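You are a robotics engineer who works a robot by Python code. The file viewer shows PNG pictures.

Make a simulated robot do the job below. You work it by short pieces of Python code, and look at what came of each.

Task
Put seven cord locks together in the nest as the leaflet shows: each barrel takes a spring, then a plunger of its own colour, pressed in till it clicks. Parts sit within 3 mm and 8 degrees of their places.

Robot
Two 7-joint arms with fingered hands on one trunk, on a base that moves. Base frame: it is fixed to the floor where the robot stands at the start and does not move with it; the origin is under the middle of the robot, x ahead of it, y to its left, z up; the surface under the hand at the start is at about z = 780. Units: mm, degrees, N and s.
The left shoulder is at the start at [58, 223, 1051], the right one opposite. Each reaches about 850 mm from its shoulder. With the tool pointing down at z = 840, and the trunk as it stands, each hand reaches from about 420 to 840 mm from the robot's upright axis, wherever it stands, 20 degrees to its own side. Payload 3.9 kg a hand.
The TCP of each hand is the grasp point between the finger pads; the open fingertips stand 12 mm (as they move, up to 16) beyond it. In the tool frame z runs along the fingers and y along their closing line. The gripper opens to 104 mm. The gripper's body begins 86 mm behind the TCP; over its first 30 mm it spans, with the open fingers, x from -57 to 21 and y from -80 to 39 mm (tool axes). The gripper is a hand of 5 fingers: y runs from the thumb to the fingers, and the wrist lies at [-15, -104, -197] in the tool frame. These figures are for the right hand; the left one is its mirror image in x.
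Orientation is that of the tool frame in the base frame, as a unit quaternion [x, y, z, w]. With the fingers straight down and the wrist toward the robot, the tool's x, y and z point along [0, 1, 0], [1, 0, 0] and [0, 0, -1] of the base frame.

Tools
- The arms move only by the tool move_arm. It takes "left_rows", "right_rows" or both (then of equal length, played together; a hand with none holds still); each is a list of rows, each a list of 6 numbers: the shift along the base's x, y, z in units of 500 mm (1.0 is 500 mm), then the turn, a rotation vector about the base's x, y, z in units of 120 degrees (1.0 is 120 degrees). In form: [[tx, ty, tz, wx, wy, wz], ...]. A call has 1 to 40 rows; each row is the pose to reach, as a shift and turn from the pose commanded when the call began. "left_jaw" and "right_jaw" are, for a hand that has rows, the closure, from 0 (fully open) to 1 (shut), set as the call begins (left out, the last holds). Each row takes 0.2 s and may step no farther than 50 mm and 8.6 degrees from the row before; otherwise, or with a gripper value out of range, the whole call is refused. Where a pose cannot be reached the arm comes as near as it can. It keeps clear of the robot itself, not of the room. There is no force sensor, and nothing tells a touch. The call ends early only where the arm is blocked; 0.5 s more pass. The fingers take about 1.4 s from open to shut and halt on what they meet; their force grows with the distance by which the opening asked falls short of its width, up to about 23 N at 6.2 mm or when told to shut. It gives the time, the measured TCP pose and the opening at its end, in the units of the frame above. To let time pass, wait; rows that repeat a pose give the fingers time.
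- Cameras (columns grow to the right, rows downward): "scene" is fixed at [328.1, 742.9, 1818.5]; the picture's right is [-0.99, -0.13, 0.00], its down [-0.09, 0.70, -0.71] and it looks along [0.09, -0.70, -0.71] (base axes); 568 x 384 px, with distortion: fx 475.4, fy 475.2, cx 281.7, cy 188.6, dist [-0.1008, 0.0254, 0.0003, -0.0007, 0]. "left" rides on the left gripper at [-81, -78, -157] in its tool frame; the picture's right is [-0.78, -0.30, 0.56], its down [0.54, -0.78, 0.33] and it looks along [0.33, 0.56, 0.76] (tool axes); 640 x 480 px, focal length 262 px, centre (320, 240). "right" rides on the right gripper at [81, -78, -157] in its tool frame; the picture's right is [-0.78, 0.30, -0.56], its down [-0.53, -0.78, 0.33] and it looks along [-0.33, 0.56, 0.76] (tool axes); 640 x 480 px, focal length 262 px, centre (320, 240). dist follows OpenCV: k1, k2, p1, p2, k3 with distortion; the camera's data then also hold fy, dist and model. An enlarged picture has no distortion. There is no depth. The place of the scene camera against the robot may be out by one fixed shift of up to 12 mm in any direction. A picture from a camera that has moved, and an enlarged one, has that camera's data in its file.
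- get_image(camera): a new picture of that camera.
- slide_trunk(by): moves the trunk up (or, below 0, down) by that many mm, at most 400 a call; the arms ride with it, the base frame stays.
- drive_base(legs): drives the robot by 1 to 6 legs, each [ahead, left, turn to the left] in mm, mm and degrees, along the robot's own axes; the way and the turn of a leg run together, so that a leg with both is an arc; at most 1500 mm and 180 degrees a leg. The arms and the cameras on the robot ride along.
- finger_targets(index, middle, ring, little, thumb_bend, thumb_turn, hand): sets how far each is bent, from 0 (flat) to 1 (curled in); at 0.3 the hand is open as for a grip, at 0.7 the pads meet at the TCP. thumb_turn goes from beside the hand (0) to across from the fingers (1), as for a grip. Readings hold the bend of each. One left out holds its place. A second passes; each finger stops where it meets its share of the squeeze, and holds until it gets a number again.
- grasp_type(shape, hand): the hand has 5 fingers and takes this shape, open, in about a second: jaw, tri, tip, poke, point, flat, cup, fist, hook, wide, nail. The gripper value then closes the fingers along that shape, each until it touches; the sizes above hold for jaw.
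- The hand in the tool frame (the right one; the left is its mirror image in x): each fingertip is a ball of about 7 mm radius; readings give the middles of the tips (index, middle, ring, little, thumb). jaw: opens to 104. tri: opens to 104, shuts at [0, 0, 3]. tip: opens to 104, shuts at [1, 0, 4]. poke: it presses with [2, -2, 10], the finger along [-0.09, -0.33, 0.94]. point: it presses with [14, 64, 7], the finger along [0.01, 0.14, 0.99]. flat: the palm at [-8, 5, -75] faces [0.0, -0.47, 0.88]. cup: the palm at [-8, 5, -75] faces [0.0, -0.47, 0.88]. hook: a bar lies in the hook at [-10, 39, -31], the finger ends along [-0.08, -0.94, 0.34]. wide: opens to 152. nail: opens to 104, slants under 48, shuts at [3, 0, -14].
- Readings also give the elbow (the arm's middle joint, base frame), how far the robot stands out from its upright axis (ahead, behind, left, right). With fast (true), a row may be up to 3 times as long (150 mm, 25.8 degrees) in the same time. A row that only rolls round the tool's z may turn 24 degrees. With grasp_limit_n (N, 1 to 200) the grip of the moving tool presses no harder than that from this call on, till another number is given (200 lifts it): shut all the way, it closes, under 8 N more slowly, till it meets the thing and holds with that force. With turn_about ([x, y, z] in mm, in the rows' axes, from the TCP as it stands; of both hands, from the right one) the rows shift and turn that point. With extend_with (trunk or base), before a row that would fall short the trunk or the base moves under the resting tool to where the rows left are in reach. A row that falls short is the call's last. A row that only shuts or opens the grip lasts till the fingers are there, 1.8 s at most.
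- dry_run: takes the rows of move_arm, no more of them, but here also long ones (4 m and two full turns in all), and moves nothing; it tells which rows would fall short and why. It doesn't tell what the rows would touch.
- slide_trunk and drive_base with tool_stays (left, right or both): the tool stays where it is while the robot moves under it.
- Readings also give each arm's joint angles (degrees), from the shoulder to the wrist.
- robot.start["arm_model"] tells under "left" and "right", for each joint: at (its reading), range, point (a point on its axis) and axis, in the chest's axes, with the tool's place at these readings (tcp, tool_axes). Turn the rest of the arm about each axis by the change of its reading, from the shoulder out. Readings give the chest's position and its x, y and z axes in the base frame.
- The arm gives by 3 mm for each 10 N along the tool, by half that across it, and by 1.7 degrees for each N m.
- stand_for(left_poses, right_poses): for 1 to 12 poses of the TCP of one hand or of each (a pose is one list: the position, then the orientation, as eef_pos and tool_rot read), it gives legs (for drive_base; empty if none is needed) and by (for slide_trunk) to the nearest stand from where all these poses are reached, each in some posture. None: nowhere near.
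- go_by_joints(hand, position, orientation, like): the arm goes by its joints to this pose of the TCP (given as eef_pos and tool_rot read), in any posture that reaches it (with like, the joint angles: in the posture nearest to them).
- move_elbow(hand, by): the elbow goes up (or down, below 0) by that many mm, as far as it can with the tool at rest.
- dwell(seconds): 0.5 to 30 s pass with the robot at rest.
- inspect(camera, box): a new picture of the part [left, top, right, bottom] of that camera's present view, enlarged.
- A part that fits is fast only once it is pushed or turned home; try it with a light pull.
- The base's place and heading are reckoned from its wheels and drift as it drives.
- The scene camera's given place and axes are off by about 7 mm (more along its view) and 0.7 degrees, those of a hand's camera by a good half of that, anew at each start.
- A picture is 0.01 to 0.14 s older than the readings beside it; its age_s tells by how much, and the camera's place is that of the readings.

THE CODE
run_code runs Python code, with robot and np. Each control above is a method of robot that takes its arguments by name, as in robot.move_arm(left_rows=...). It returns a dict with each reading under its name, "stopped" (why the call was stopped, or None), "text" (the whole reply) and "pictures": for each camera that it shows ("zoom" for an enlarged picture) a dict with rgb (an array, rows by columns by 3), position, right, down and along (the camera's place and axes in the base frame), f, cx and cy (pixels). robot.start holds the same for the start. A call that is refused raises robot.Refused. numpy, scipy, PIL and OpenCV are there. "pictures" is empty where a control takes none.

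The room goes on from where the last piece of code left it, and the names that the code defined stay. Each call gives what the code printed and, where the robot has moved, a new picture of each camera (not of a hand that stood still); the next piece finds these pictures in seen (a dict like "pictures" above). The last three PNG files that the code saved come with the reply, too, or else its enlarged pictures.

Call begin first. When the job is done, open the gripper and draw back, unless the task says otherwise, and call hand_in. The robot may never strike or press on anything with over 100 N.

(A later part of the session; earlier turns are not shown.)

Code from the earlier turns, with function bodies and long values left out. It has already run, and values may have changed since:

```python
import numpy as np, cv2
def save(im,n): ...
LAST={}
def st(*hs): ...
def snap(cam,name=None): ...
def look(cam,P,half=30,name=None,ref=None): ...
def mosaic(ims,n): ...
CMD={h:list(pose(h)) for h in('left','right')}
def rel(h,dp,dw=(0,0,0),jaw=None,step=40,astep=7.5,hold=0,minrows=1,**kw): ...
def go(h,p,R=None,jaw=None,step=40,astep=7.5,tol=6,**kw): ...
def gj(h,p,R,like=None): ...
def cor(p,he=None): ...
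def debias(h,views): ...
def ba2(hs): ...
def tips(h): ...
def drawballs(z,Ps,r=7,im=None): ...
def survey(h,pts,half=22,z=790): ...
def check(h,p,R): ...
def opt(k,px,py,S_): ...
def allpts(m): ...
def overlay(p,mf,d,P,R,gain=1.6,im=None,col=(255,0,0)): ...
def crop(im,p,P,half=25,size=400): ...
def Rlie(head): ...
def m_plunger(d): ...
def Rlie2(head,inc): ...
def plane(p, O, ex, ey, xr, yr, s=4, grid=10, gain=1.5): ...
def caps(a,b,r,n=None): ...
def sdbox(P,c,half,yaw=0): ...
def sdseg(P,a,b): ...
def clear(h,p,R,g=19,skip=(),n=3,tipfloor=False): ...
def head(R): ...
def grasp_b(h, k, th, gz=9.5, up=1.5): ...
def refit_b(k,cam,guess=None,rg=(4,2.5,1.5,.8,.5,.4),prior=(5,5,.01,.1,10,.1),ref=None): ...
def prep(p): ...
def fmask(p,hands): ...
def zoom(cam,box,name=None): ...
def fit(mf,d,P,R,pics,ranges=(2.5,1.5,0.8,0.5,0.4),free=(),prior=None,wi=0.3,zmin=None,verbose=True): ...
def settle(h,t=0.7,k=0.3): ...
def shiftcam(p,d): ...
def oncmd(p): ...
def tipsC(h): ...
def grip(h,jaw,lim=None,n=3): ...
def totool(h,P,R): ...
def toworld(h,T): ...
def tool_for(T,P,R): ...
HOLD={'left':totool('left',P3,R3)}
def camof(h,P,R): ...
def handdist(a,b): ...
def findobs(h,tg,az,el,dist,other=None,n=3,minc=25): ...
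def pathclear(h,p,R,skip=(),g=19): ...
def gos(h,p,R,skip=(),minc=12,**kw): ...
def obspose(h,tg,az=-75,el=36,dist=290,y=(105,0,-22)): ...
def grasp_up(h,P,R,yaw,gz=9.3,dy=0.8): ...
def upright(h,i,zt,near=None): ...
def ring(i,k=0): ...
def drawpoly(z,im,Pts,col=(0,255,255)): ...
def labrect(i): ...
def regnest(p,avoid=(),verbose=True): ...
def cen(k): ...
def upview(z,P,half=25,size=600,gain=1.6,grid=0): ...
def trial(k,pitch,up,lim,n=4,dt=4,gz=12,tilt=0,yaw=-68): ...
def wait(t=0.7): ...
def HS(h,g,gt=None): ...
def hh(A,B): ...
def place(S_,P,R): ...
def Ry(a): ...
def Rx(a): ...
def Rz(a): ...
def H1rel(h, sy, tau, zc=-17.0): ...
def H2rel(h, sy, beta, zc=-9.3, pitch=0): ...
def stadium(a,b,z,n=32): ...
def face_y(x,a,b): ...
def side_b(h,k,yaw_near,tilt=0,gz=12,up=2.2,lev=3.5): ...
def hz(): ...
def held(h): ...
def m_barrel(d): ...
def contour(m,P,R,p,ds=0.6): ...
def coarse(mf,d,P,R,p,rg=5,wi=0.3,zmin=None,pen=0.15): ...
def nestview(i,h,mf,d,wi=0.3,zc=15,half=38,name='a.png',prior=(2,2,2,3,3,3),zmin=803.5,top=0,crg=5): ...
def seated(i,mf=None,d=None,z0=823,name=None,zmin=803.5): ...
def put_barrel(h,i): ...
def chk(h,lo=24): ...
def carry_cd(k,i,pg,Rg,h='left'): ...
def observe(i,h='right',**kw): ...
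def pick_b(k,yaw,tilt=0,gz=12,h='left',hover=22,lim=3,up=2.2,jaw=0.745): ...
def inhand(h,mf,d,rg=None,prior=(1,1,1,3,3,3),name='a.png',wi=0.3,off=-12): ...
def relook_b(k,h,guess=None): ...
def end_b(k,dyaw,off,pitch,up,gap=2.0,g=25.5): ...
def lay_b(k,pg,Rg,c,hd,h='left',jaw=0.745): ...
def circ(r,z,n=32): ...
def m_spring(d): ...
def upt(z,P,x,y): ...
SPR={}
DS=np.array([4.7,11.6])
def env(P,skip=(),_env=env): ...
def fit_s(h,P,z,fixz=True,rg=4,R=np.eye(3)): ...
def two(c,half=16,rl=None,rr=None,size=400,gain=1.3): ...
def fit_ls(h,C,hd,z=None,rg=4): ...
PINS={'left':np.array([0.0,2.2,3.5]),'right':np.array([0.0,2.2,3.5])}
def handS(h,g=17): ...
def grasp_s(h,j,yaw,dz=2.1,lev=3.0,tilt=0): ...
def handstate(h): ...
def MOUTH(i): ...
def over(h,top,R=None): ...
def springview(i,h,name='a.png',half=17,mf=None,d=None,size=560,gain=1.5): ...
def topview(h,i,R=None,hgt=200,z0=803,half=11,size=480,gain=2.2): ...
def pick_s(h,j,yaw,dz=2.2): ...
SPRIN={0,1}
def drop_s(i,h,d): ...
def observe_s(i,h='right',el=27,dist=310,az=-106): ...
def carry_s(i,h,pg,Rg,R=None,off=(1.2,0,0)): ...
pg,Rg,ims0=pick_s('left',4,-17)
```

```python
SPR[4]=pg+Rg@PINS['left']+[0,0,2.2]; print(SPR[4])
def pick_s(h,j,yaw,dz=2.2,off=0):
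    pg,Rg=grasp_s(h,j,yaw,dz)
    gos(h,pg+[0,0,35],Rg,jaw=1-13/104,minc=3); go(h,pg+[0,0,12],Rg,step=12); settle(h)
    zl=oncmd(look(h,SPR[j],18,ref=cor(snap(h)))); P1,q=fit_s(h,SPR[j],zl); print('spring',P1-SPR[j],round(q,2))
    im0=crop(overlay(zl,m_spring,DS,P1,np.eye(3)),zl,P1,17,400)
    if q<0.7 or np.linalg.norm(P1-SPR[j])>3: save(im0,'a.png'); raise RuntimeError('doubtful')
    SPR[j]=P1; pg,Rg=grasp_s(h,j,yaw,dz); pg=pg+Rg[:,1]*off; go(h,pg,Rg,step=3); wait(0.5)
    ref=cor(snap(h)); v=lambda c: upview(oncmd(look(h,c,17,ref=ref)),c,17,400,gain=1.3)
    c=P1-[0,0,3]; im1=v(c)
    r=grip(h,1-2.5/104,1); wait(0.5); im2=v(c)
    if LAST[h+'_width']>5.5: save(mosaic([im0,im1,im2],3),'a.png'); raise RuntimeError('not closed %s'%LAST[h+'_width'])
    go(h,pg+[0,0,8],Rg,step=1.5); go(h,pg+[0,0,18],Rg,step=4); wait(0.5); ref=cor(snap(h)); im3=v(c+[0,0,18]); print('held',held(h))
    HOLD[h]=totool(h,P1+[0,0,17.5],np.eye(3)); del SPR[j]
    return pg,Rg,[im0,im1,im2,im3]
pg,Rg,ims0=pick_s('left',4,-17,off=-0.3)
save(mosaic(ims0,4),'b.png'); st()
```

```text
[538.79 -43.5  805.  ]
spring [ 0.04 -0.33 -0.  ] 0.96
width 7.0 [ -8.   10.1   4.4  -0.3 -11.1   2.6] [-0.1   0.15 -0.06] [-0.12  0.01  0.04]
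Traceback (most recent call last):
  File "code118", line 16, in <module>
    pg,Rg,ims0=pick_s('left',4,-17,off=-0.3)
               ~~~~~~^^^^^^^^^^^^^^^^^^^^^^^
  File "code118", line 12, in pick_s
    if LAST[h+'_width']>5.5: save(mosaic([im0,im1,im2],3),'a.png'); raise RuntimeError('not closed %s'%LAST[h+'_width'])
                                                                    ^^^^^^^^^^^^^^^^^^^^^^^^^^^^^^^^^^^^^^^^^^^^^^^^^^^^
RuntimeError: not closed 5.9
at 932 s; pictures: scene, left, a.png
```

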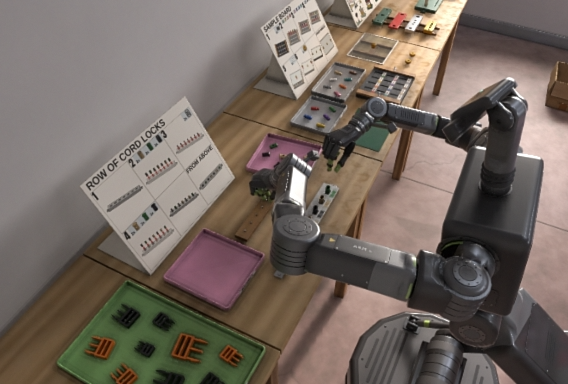

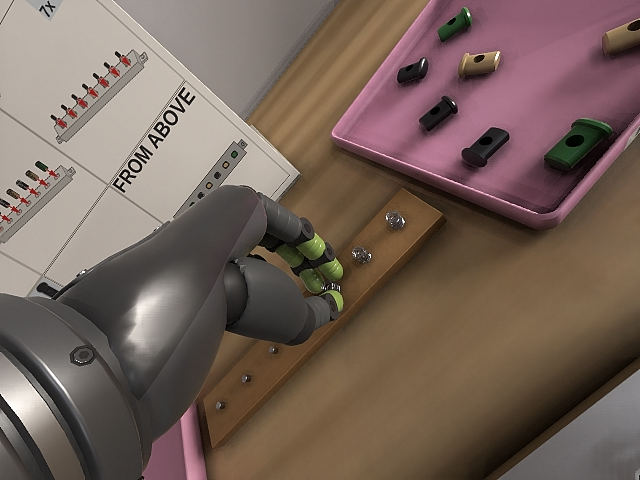

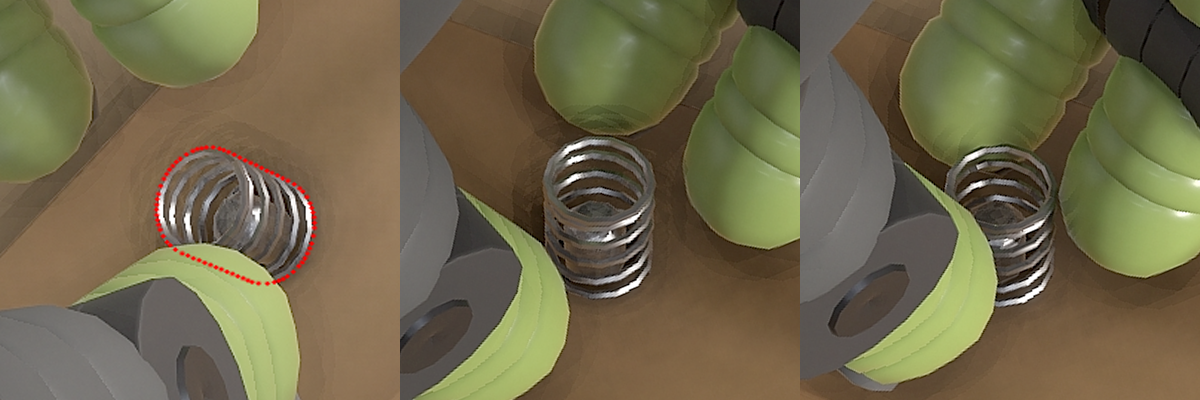

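```python
h='left'; pg,Rg=CMD[h][0].copy(),CMD[h][1].copy(); P1=SPR[4]; c=P1-[0,0,3]
wait(1.0); print(LAST['left_width'])
def vv(c,h='left'): return upview(oncmd(look(h,c,17,ref=cor(snap(h)))),c,17,400,gain=1.3)
a=vv(c)
go(h,pg+[0,0,4],Rg,step=1.5); wait(0.5); print(LAST['left_width']); b=vv(c+[0,0,4])
save(mosaic([a,b],2),'a.png')
```

```text
5.1
5.1
at 934 s; pictures: scene, left, a.png
```

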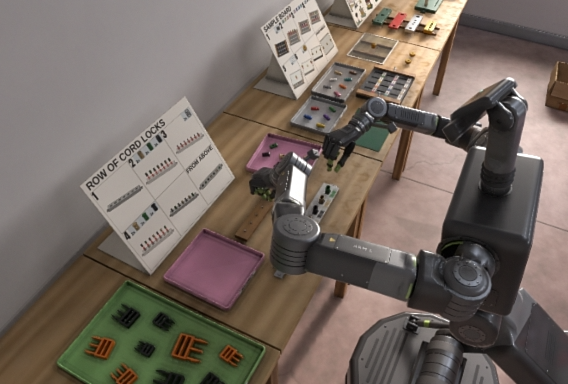

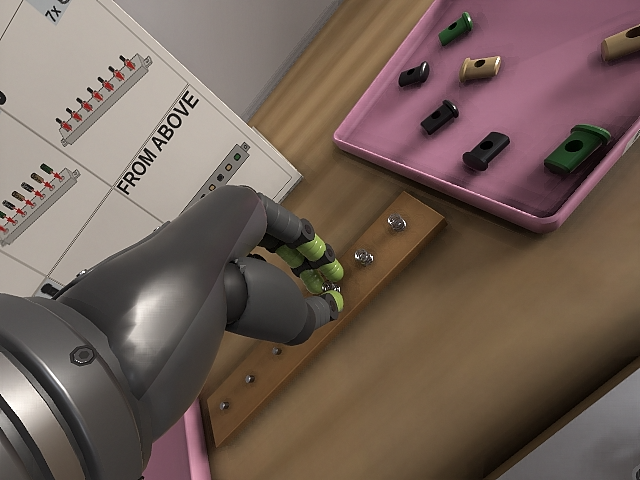

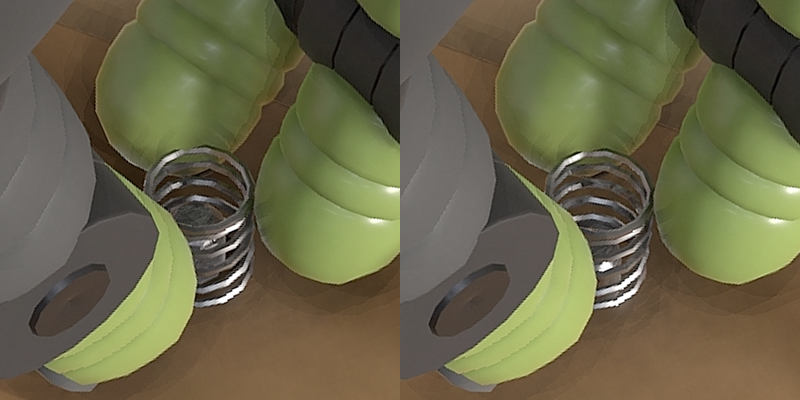

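```python
go(h,pg+[0,0,8],Rg,step=1.5); go(h,pg+[0,0,18],Rg,step=3); wait(1.0); print(LAST['left_width']); b=vv(c+[0,0,18])
save(b,'a.png')
```

```text
5.1
at 937 s; pictures: scene, left, a.png
```

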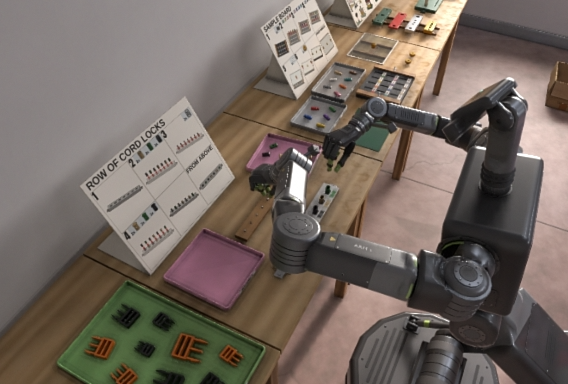

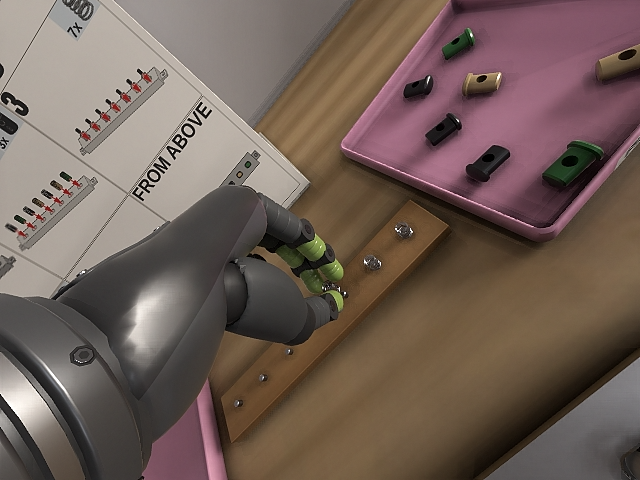

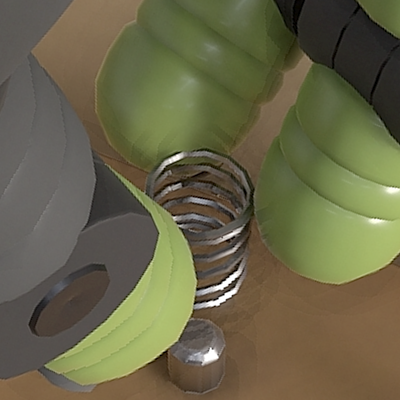

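```python
HOLD[h]=totool(h,P1+[0,0,17.3],np.eye(3)); del SPR[4]
def carry_s(i,h,pg,Rg,R=None,off=(0.6,0,0),step=20):
    go(h,pg+[0,0,45],Rg,step=10)
    p,R=over(h,MOUTH(i)+[0,0,22]+off,R); gos(h,p,R,step=step,minc=5)
    p,R=over(h,MOUTH(i)+[0,0,14.5]+off); go(h,p,R,step=4); settle(h)
    return springview(i,h,name=None)
P,Pb,Z,ims=carry_s(4,'left',pg,Rg,step=14); save(mosaic(ims,2),'a.png'); st()
```

```text
shifts [-0.6   0.15  0.1 ] [-0.85 -0.34  0.11] mouth [-0.04 -0.21 -0.26] 0.62 held part rel. mouth [ 0.3   0.51 14.75]
left [387.36 -53.15 838.9 ] ypr [-17.02   0.21  -2.97] w 5.1 q [109.2, 16.1, -103.7, 114.2, 52.7, -72.9, 91.7] stop None
right [ 394.4  -195.25  855.6 ] ypr [ 66.87  -9.82 -33.19] w 16.4 q [36.0, 56.8, -22.4, 105.1, 116.7, -56.2, -45.6] stop None
at 942 s; pictures: scene, left, a.png
```

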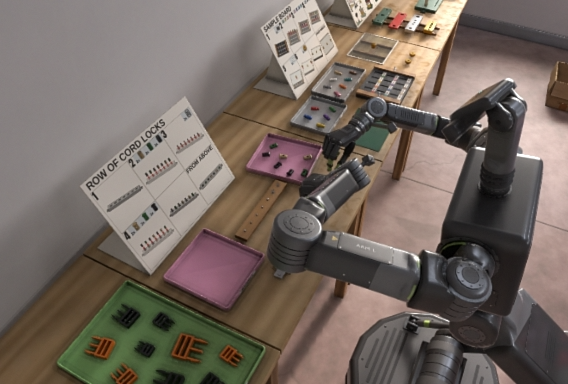

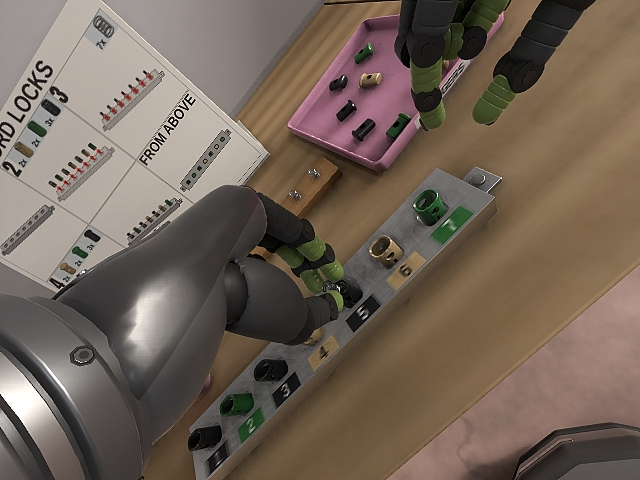

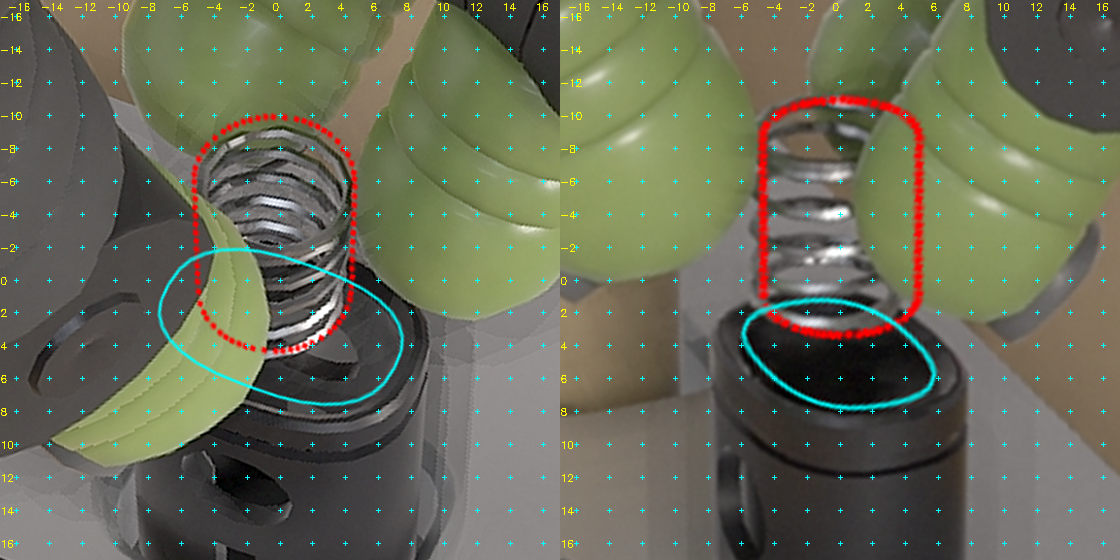

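```python
rel('left',[0.15,-0.7,0],step=2); wait(0.5); rel('left',[0,0,-3.8],step=1.5); settle('left')
P,Pb,Z,ims=springview(4,'left')
```

```text
shifts [-0.85 -0.4  -0.13] [-0.84 -0.36  0.14] mouth [-0.07 -0.22 -0.23] 0.68 held part rel. mouth [ 0.08 -0.46 11.16]
at 944 s; pictures: scene, left, a.png
```

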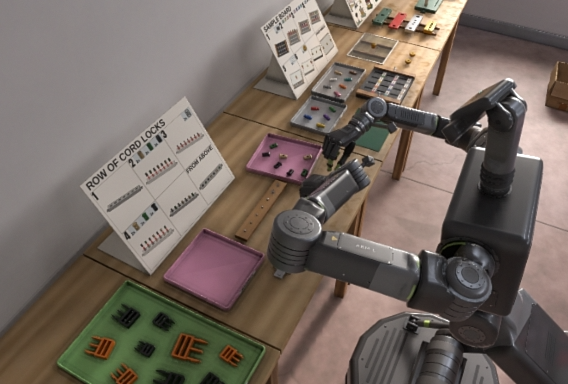

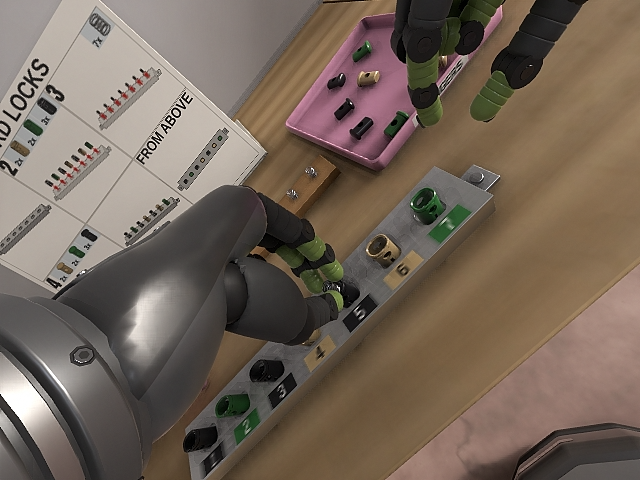

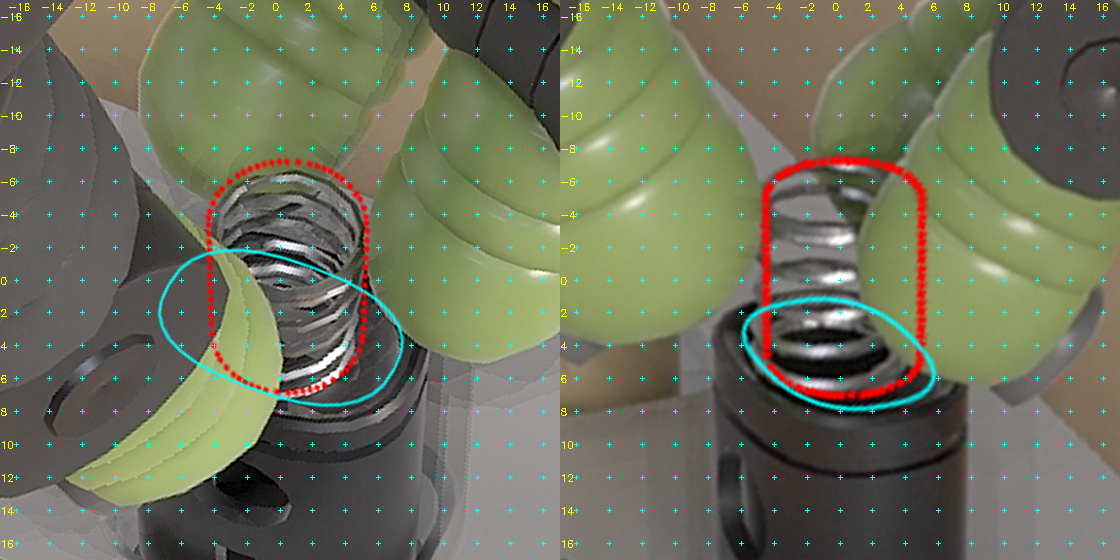

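```python
drop_s(4,'left',[0.2,0.2,-2.9]); st()
```

```text
shifts [-0.4   0.19 -0.04] [-0.89 -0.5   0.1 ] mouth [-0.34 -0.05  0.11] 0.65 held part rel. mouth [1.01 0.17 8.01]
width 13.1 [ -9.1  12.8   4.5   0.2 -12.5   2.9] [ 0.9   0.   -1.12] [-0.1   0.04 -0.01]
left [492.37  -0.68 868.9 ] ypr [-17.02   0.21  -2.97] w 13.0 q [110.7, 23.3, -102.4, 98.5, 61.5, -61.8, 69.7] stop None
right [ 394.36 -195.15  855.7 ] ypr [ 66.83  -9.84 -33.21] w 16.4 q [36.0, 56.9, -22.2, 105.3, 116.8, -56.2, -45.4] stop None
at 951 s; pictures: scene, left, a.png
```

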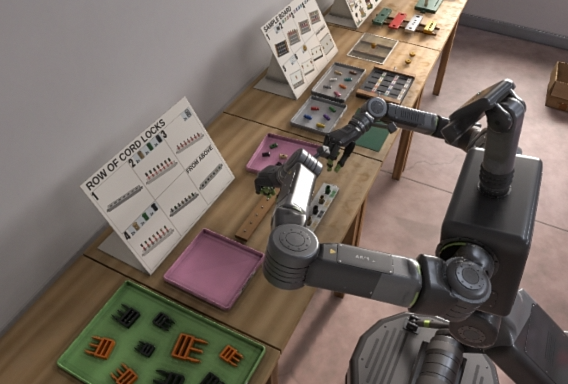

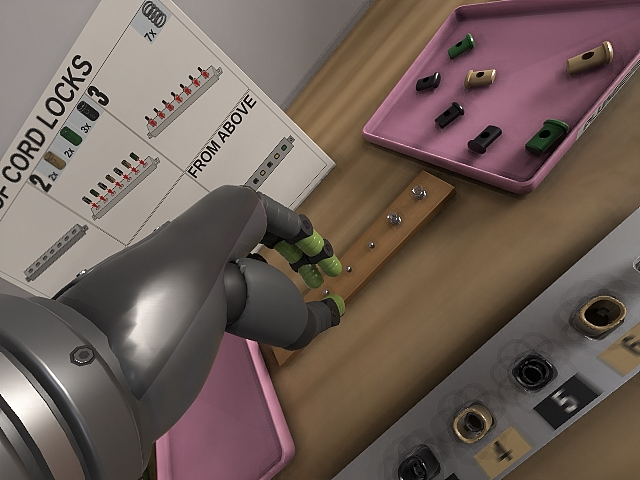

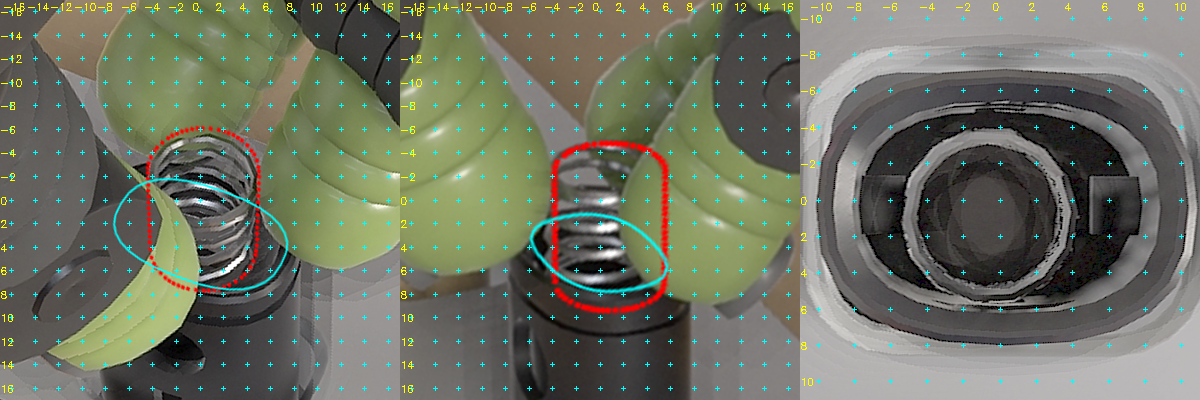

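```python
SPRIN.add(4)
def pick_s(h,j,yaw,dz=2.2,off=0):
    pg,Rg=grasp_s(h,j,yaw,dz)
    gos(h,pg+[0,0,35],Rg,jaw=1-13/104,minc=3); go(h,pg+[0,0,12],Rg,step=12); settle(h)
    zl=oncmd(look(h,SPR[j],18,ref=cor(snap(h)))); P1,q=fit_s(h,SPR[j],zl); print('spring',P1-SPR[j],round(q,2))
    im0=crop(overlay(zl,m_spring,DS,P1,np.eye(3)),zl,P1,17,400)
    if q<0.7 or np.linalg.norm(P1-SPR[j])>3: save(im0,'a.png'); raise RuntimeError('doubtful')
    SPR[j]=P1; pg,Rg=grasp_s(h,j,yaw,dz); pg=pg+Rg[:,1]*off; go(h,pg,Rg,step=3); wait(0.5)
    ref=cor(snap(h)); v=lambda c: upview(oncmd(look(h,c,17,ref=ref)),c,17,400,gain=1.3)
    c=P1-[0,0,3]; im1=v(c)
    r=grip(h,1-2.5/104,1); wait(1.5); im2=v(c); print('w',LAST[h+'_width'])
    if LAST[h+'_width']>6.5: save(mosaic([im0,im1,im2],3),'a.png'); raise RuntimeError('not closed %s'%LAST[h+'_width'])
    go(h,pg+[0,0,8],Rg,step=1.5); go(h,pg+[0,0,18],Rg,step=4); wait(0.5); ref=cor(snap(h)); im3=v(c+[0,0,18]); print('held',held(h))
    HOLD[h]=totool(h,P1+[0,0,17.3],np.eye(3)); del SPR[j]
    return pg,Rg,[im0,im1,im2,im3]
observe_s(5,az=-114,el=25)
pg,Rg,ims0=pick_s('left',5,-17,off=-0.2)
save(mosaic(ims0,4),'b.png'); st()
```

```text
obs [ 393. -243.  852.] 44.8
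spring [ 0.74  0.73 -0.  ] 0.91
width 5.4 [ -8.9   8.3   4.    0.3 -10.5   2.8] [ 1.16 -0.6  -1.07] [ 0.21  0.18 -0.01]
w 5.4
held 18.8
left [536.6  -76.15 823.6 ] ypr [-17.11  -0.2   -2.92] w 5.4 q [103.5, 7.6, -103.1, 77.3, 60.0, -57.6, 66.5] stop None
right [ 391.97 -243.52  851.7 ] ypr [ 66.85  -9.78 -33.08] w 16.4 q [32.2, 59.9, -17.8, 99.7, 123.3, -61.1, -53.4] stop None
at 962 s; pictures: scene, right, left, b.png
```

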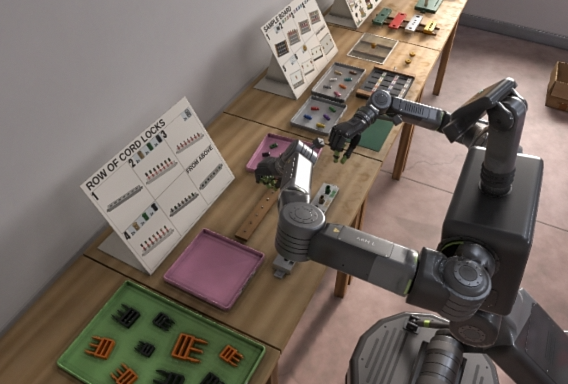

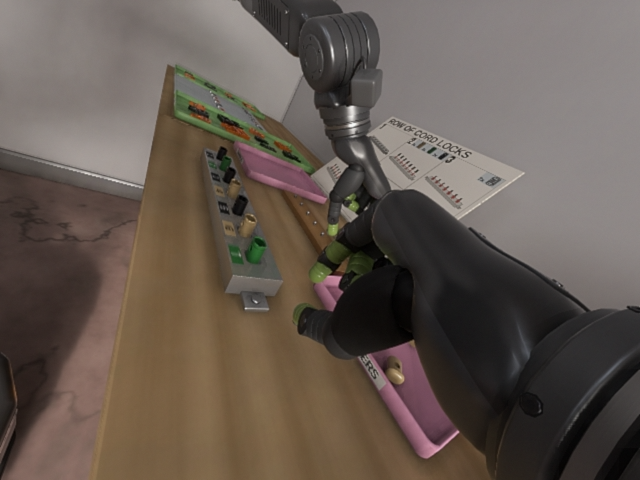

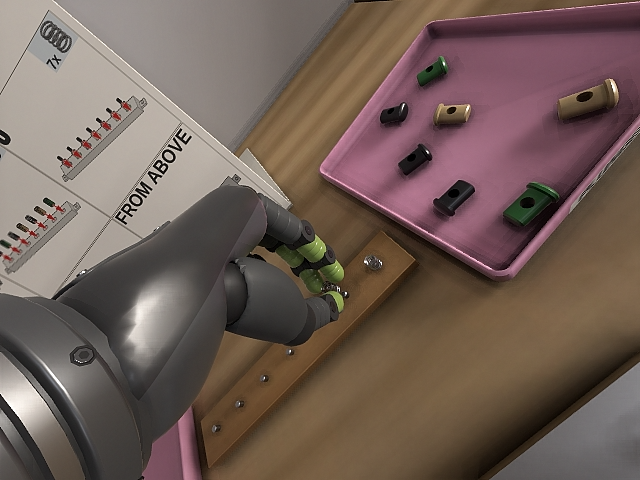

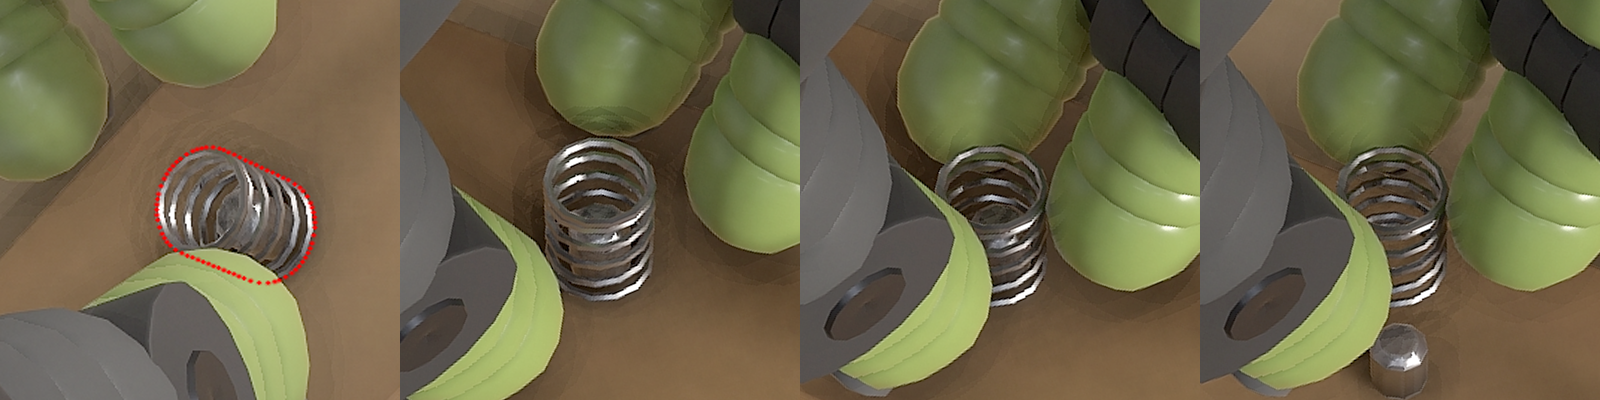

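```python
P,Pb,Z,ims=carry_s(5,'left',pg,Rg,step=14); save(mosaic(ims,2),'a.png'); st()
```

```text
shifts [-0.51 -0.23 -0.15] [-0.75 -1.47  0.62] mouth [ 0.2  -0.45 -0.26] 0.7 held part rel. mouth [ 0.39  0.14 14.29]
left [ 388.07 -100.1   838.2 ] ypr [-17.11  -0.15  -2.77] w 5.4 q [108.1, 7.6, -103.1, 106.8, 53.9, -73.8, 92.2] stop None
right [ 391.97 -243.52  851.7 ] ypr [ 66.83  -9.84 -33.21] w 16.4 q [32.1, 59.7, -18.0, 99.4, 123.2, -61.1, -53.7] stop None
at 968 s; pictures: scene, left, a.png
```

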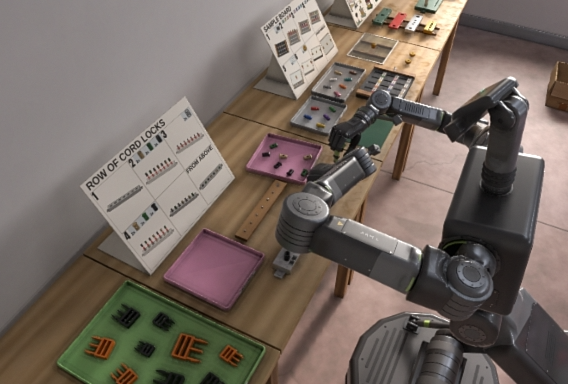

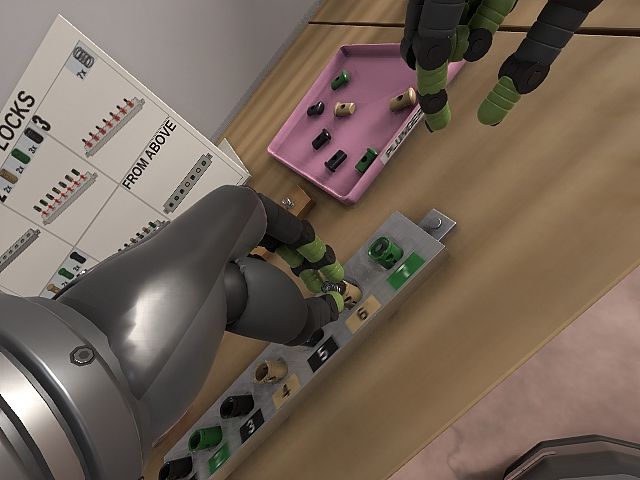

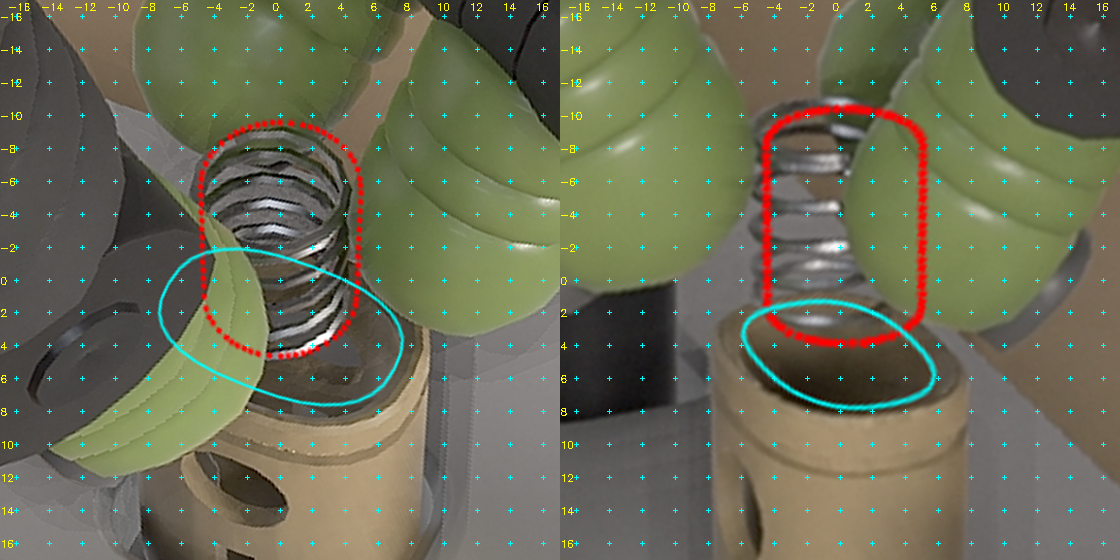

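```python
HOLD['left']=(HOLD['left'][0]+CMD['left'][1].T@np.array([-0.9,0.3,0.5]),HOLD['left'][1])
rel('left',[0.5,-0.35,0],step=2); wait(0.5); rel('left',[0,0,-3.8],step=1.5); settle('left')
P,Pb,Z,ims=springview(5,'left')
```

```text
shifts [-0.9  -0.25 -0.07] [-0.75 -1.49  0.61] mouth [ 0.17 -0.5  -0.32] 0.76 held part rel. mouth [-0.6  -0.17 10.96]
at 970 s; pictures: scene, left, a.png
```

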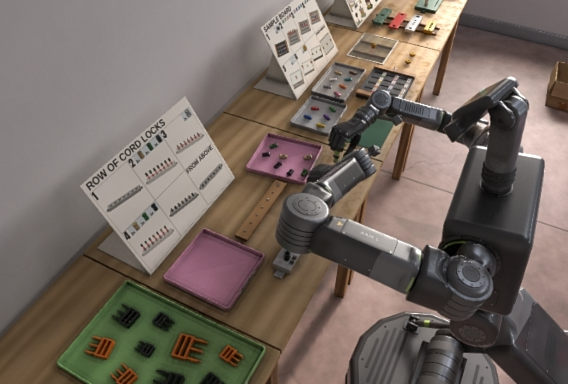

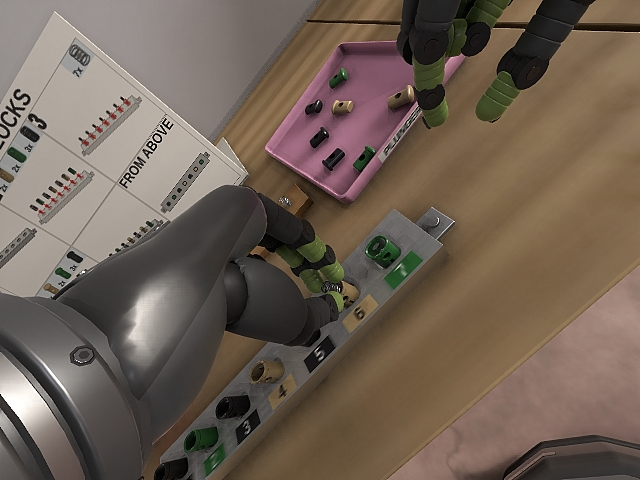

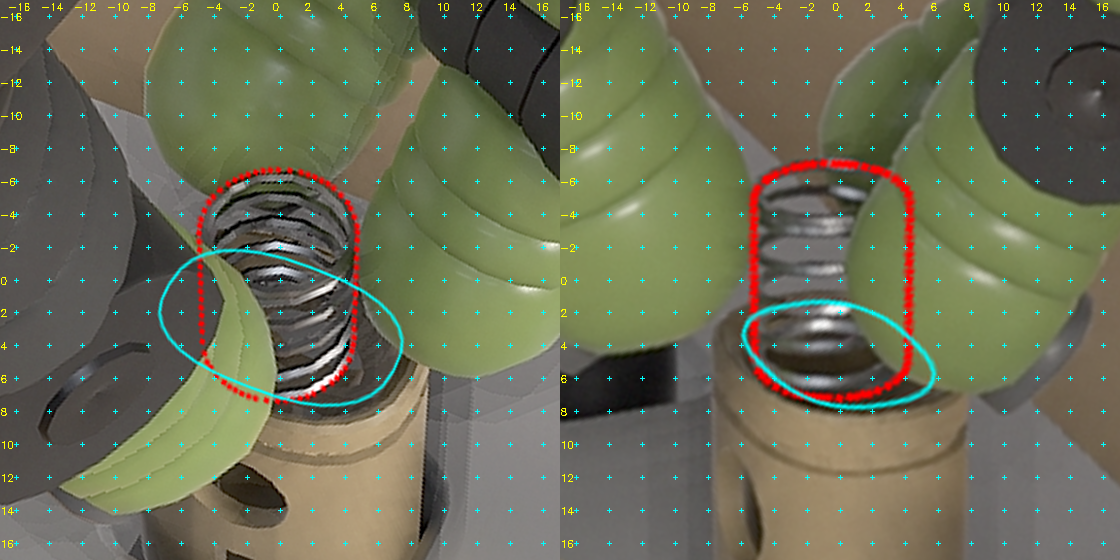

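```python
rel('left',[0.45,0.1,0]); drop_s(5,'left',[0,0,-2.8]); st()
```

```text
shifts [-0.3  -0.39  0.27] [-0.77 -1.49  0.58] mouth [ 0.03 -0.46 -0.22] 0.74 held part rel. mouth [ 0.59 -0.26  8.4 ]
width 12.1 [ -9.3  13.4   4.1   0.6 -13.8   2.7] [-0.49  0.24 -0.08] [ 0.11 -0.07 -0.05]
left [494.25 -47.65 870.3 ] ypr [-17.11   0.01  -2.82] w 12.1 q [109.9, 15.6, -101.3, 92.8, 61.8, -63.5, 71.0] stop None
right [ 391.97 -243.52  851.7 ] ypr [ 66.85  -9.78 -33.08] w 16.4 q [32.3, 60.1, -17.7, 100.0, 123.4, -61.1, -53.2] stop None
at 976 s; pictures: scene, left, a.png
```

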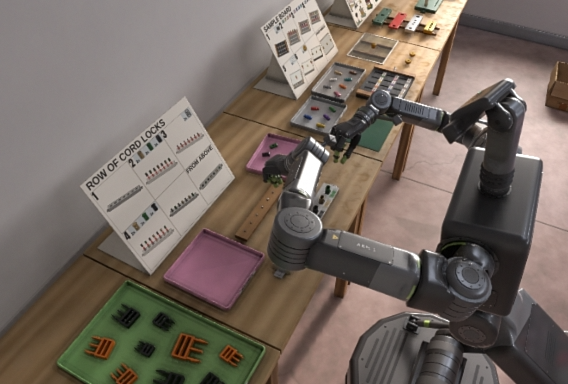

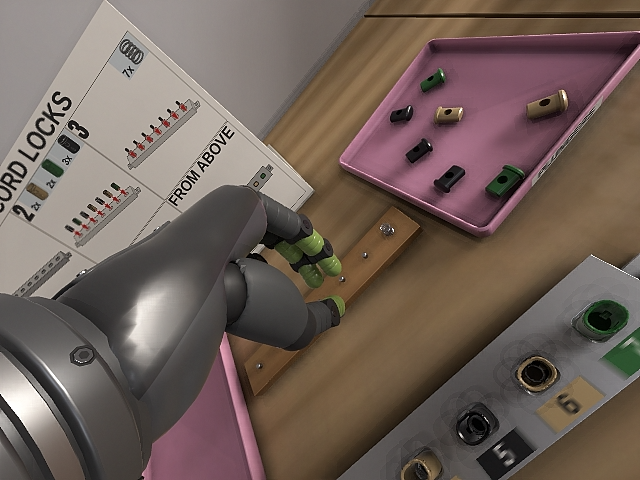

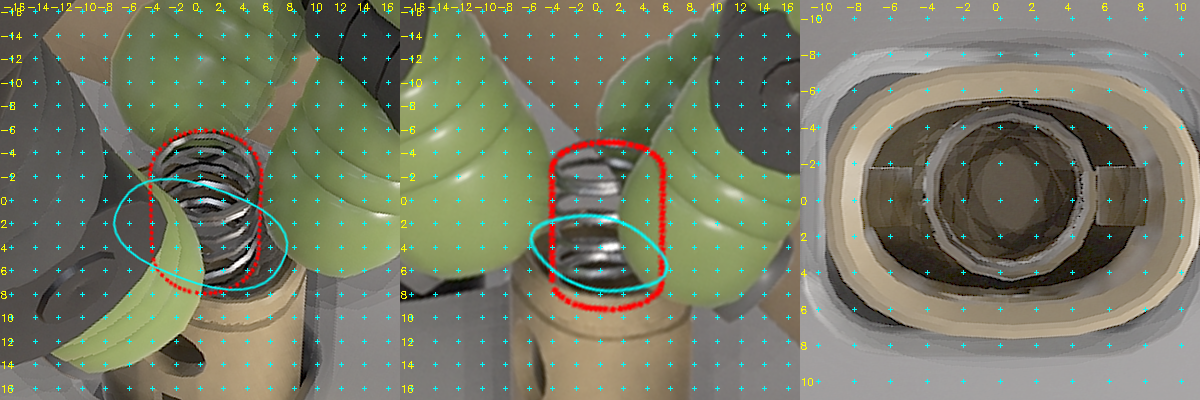

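```python
SPRIN.add(5)
observe_s(6,az=-114,el=25)
pg,Rg,ims0=pick_s('left',6,-17,off=-0.2)
save(mosaic(ims0,4),'b.png'); st()
```

```text
obs [ 393. -289.  852.] 51.0
spring [-1.28 -0.37 -0.  ] 0.89
width 3.2 [ -9.2   7.    4.6   0.4 -10.4   2.5] [ 0.49 -0.19  1.03] [-0.12  0.17 -0.12]
w 4.6
held 18.0
left [ 535.22 -110.9   825.3 ] ypr [-17.12   0.16  -2.87] w 3.1 q [103.9, 2.2, -103.3, 72.7, 61.2, -57.9, 67.1] stop None
right [ 393.17 -290.94  853.5 ] ypr [ 66.87  -9.82 -33.19] w 16.4 q [30.9, 62.5, -14.7, 93.8, 128.2, -66.7, -59.0] stop None
at 989 s; pictures: scene, right, left, b.png
```

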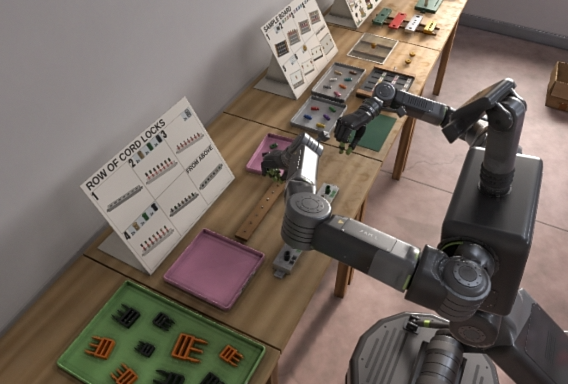

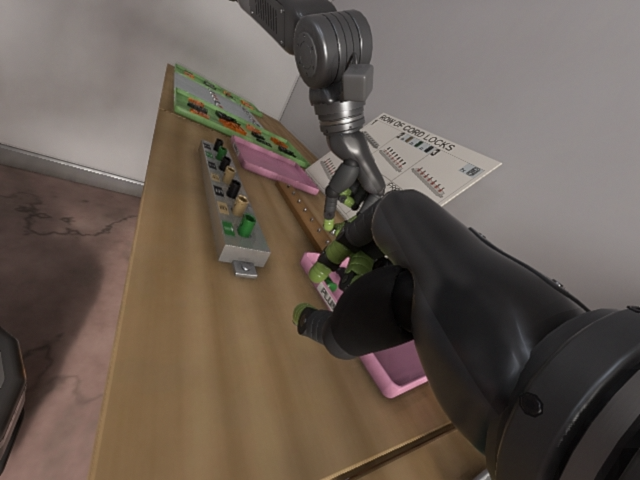

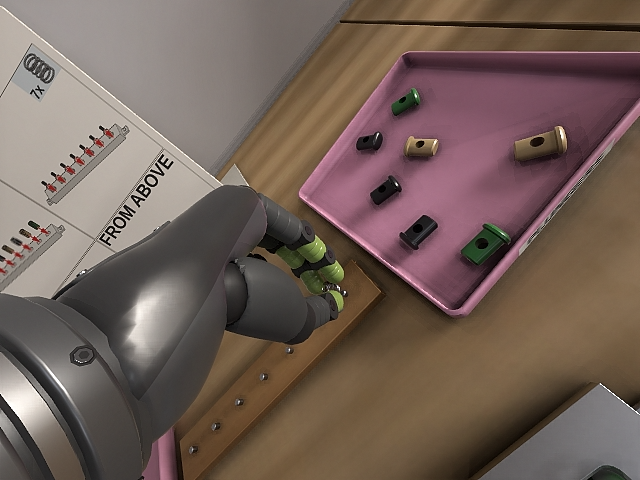

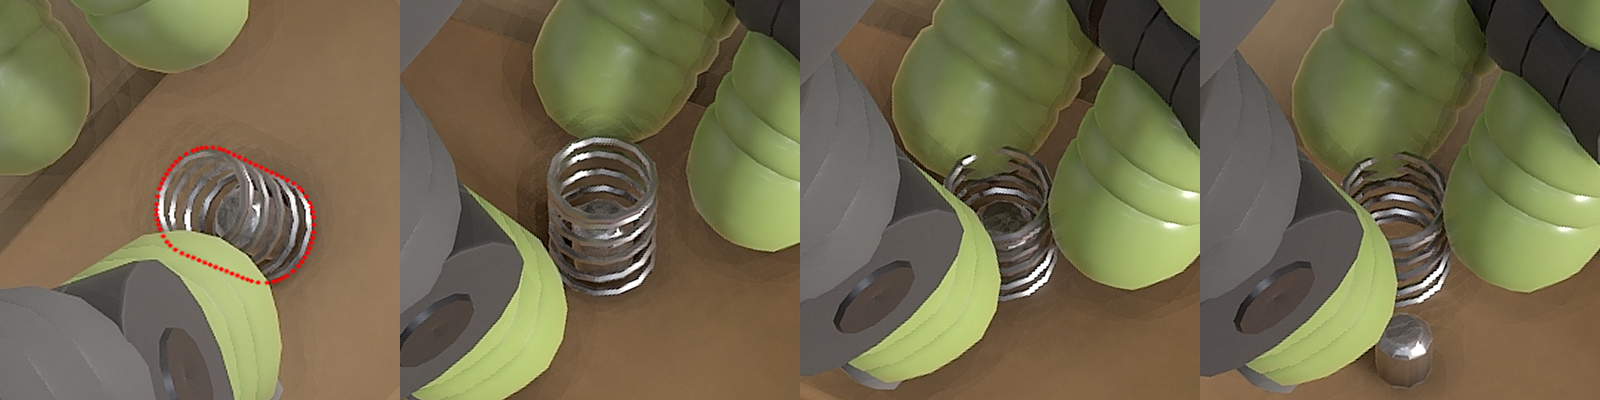

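```python
P,Pb,Z,ims=carry_s(6,'left',pg,Rg,step=14); save(mosaic(ims,2),'a.png'); st()
```

```text
shifts [-0.6  -0.39  1.54] [-0.99 -1.64  0.66] mouth [-0.13  0.03 -0.36] 0.72 held part rel. mouth [-0.15 -0.57 16.71]
left [ 385.3  -146.49  840.3 ] ypr [-17.11  -0.04  -2.97] w 3.1 q [108.6, -0.1, -102.2, 99.6, 55.9, -74.1, 92.3] stop None
right [ 393.17 -290.94  853.4 ] ypr [ 66.87  -9.82 -33.19] w 16.4 q [31.0, 62.5, -14.8, 93.7, 128.2, -66.7, -58.9] stop None
at 994 s; pictures: scene, left, a.png
```

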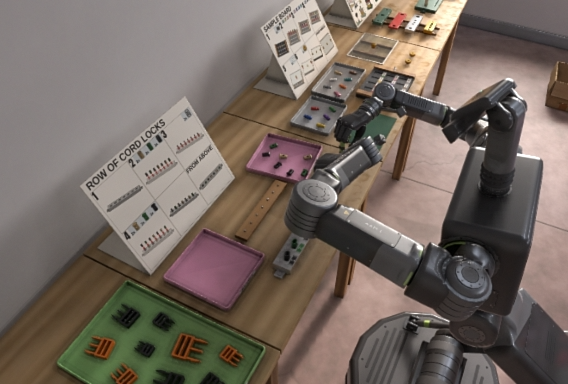

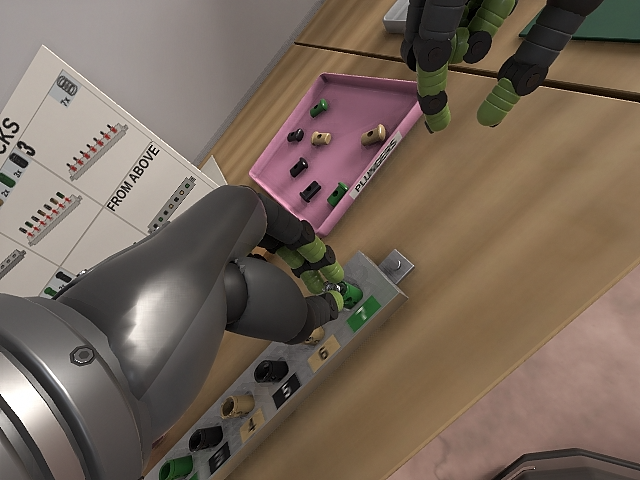

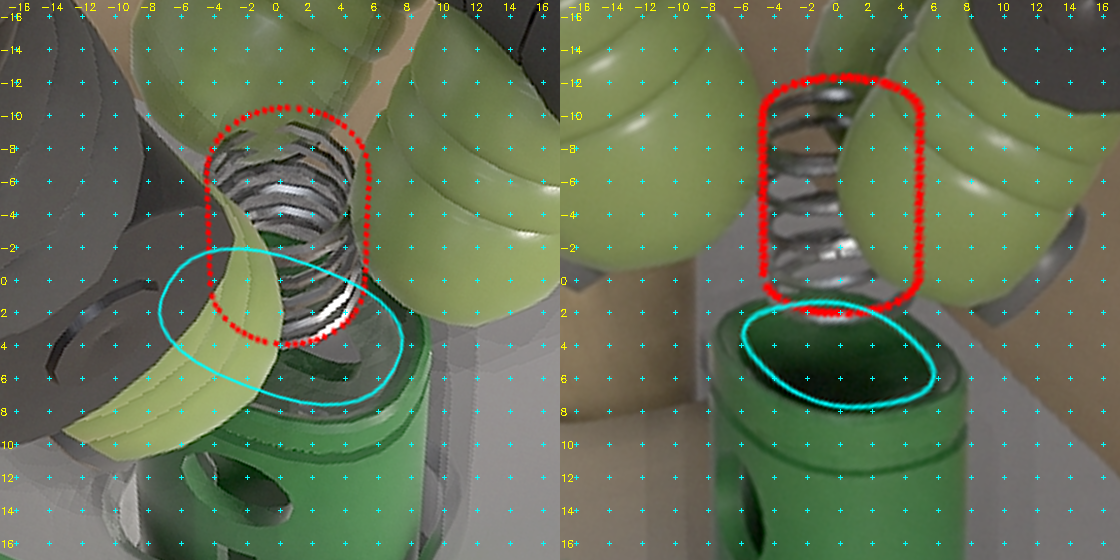

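```python
HOLD['left']=(HOLD['left'][0]+CMD['left'][1].T@np.array([-0.2,0.1,-0.5]),HOLD['left'][1])
rel('left',[0.3,0.45,0],step=2); wait(0.5); rel('left',[0,0,-5],step=1.5); settle('left')
P,Pb,Z,ims=springview(6,'left')
```

```text
shifts [-0.77 -0.5   1.31] [-0.98 -1.69  0.69] mouth [ 0.09  0.02 -0.38] 0.73 held part rel. mouth [-0.1  -0.23 10.91]
at 996 s; pictures: scene, left, a.png
```

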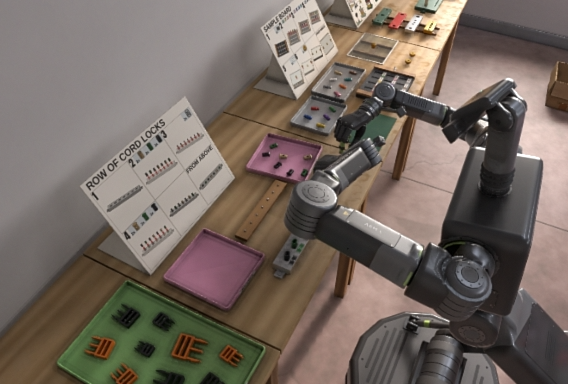

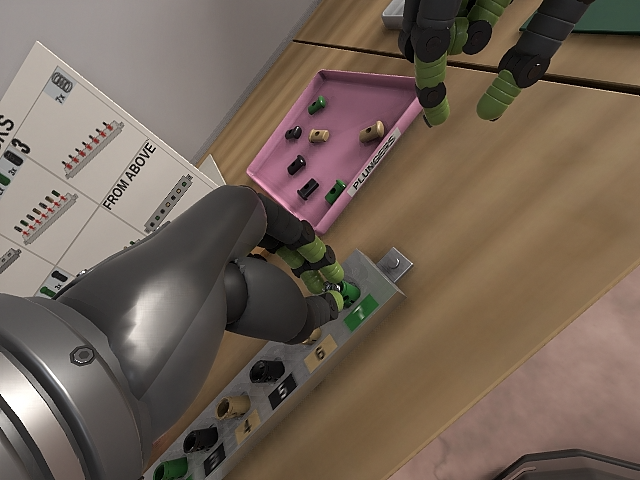

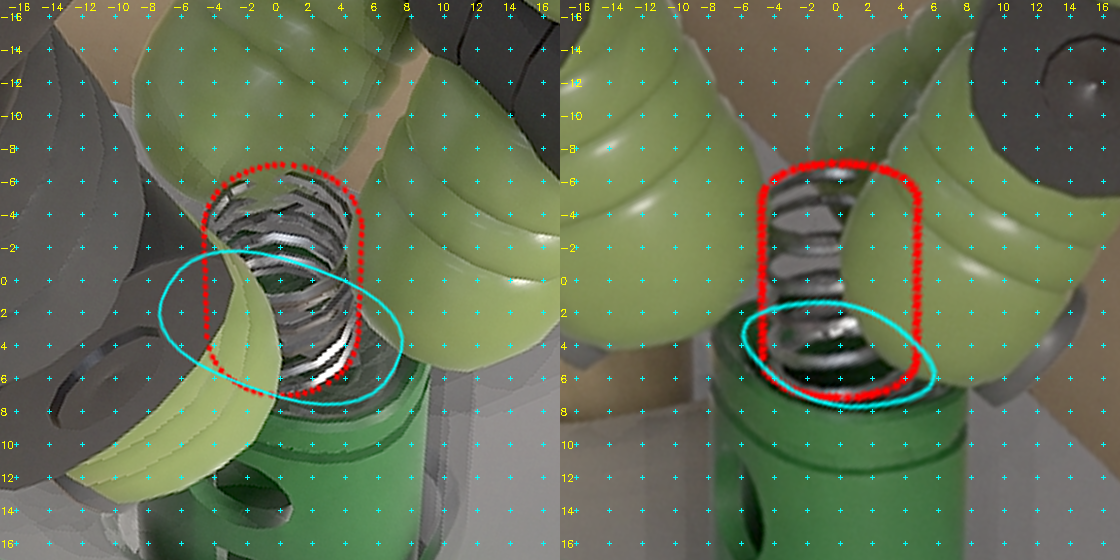

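```python
drop_s(6,'left',[0,0.15,-2.8]); st()
```

```text
shifts [-0.51 -0.26  1.72] [-1.04 -1.68  0.64] mouth [-0.17  0.16 -0.33] 0.78 held part rel. mouth [0.41 0.02 8.48]
width 10.9 [ -9.2  12.3   4.5  -0.3 -14.5   3.1] [ 0.87 -0.06  0.9 ] [0.02 0.01 0.05]
left [493.91 -94.02 872.  ] ypr [-17.11   0.01  -2.82] w 11.6 q [109.2, 8.1, -100.4, 86.6, 62.1, -64.7, 72.0] stop None
right [ 392.83 -289.37  853.  ] ypr [ 66.75  -9.81 -33.06] w 16.4 q [31.0, 62.6, -14.7, 93.8, 128.3, -66.7, -58.9] stop None
at 1003 s; pictures: scene, left, a.png
```

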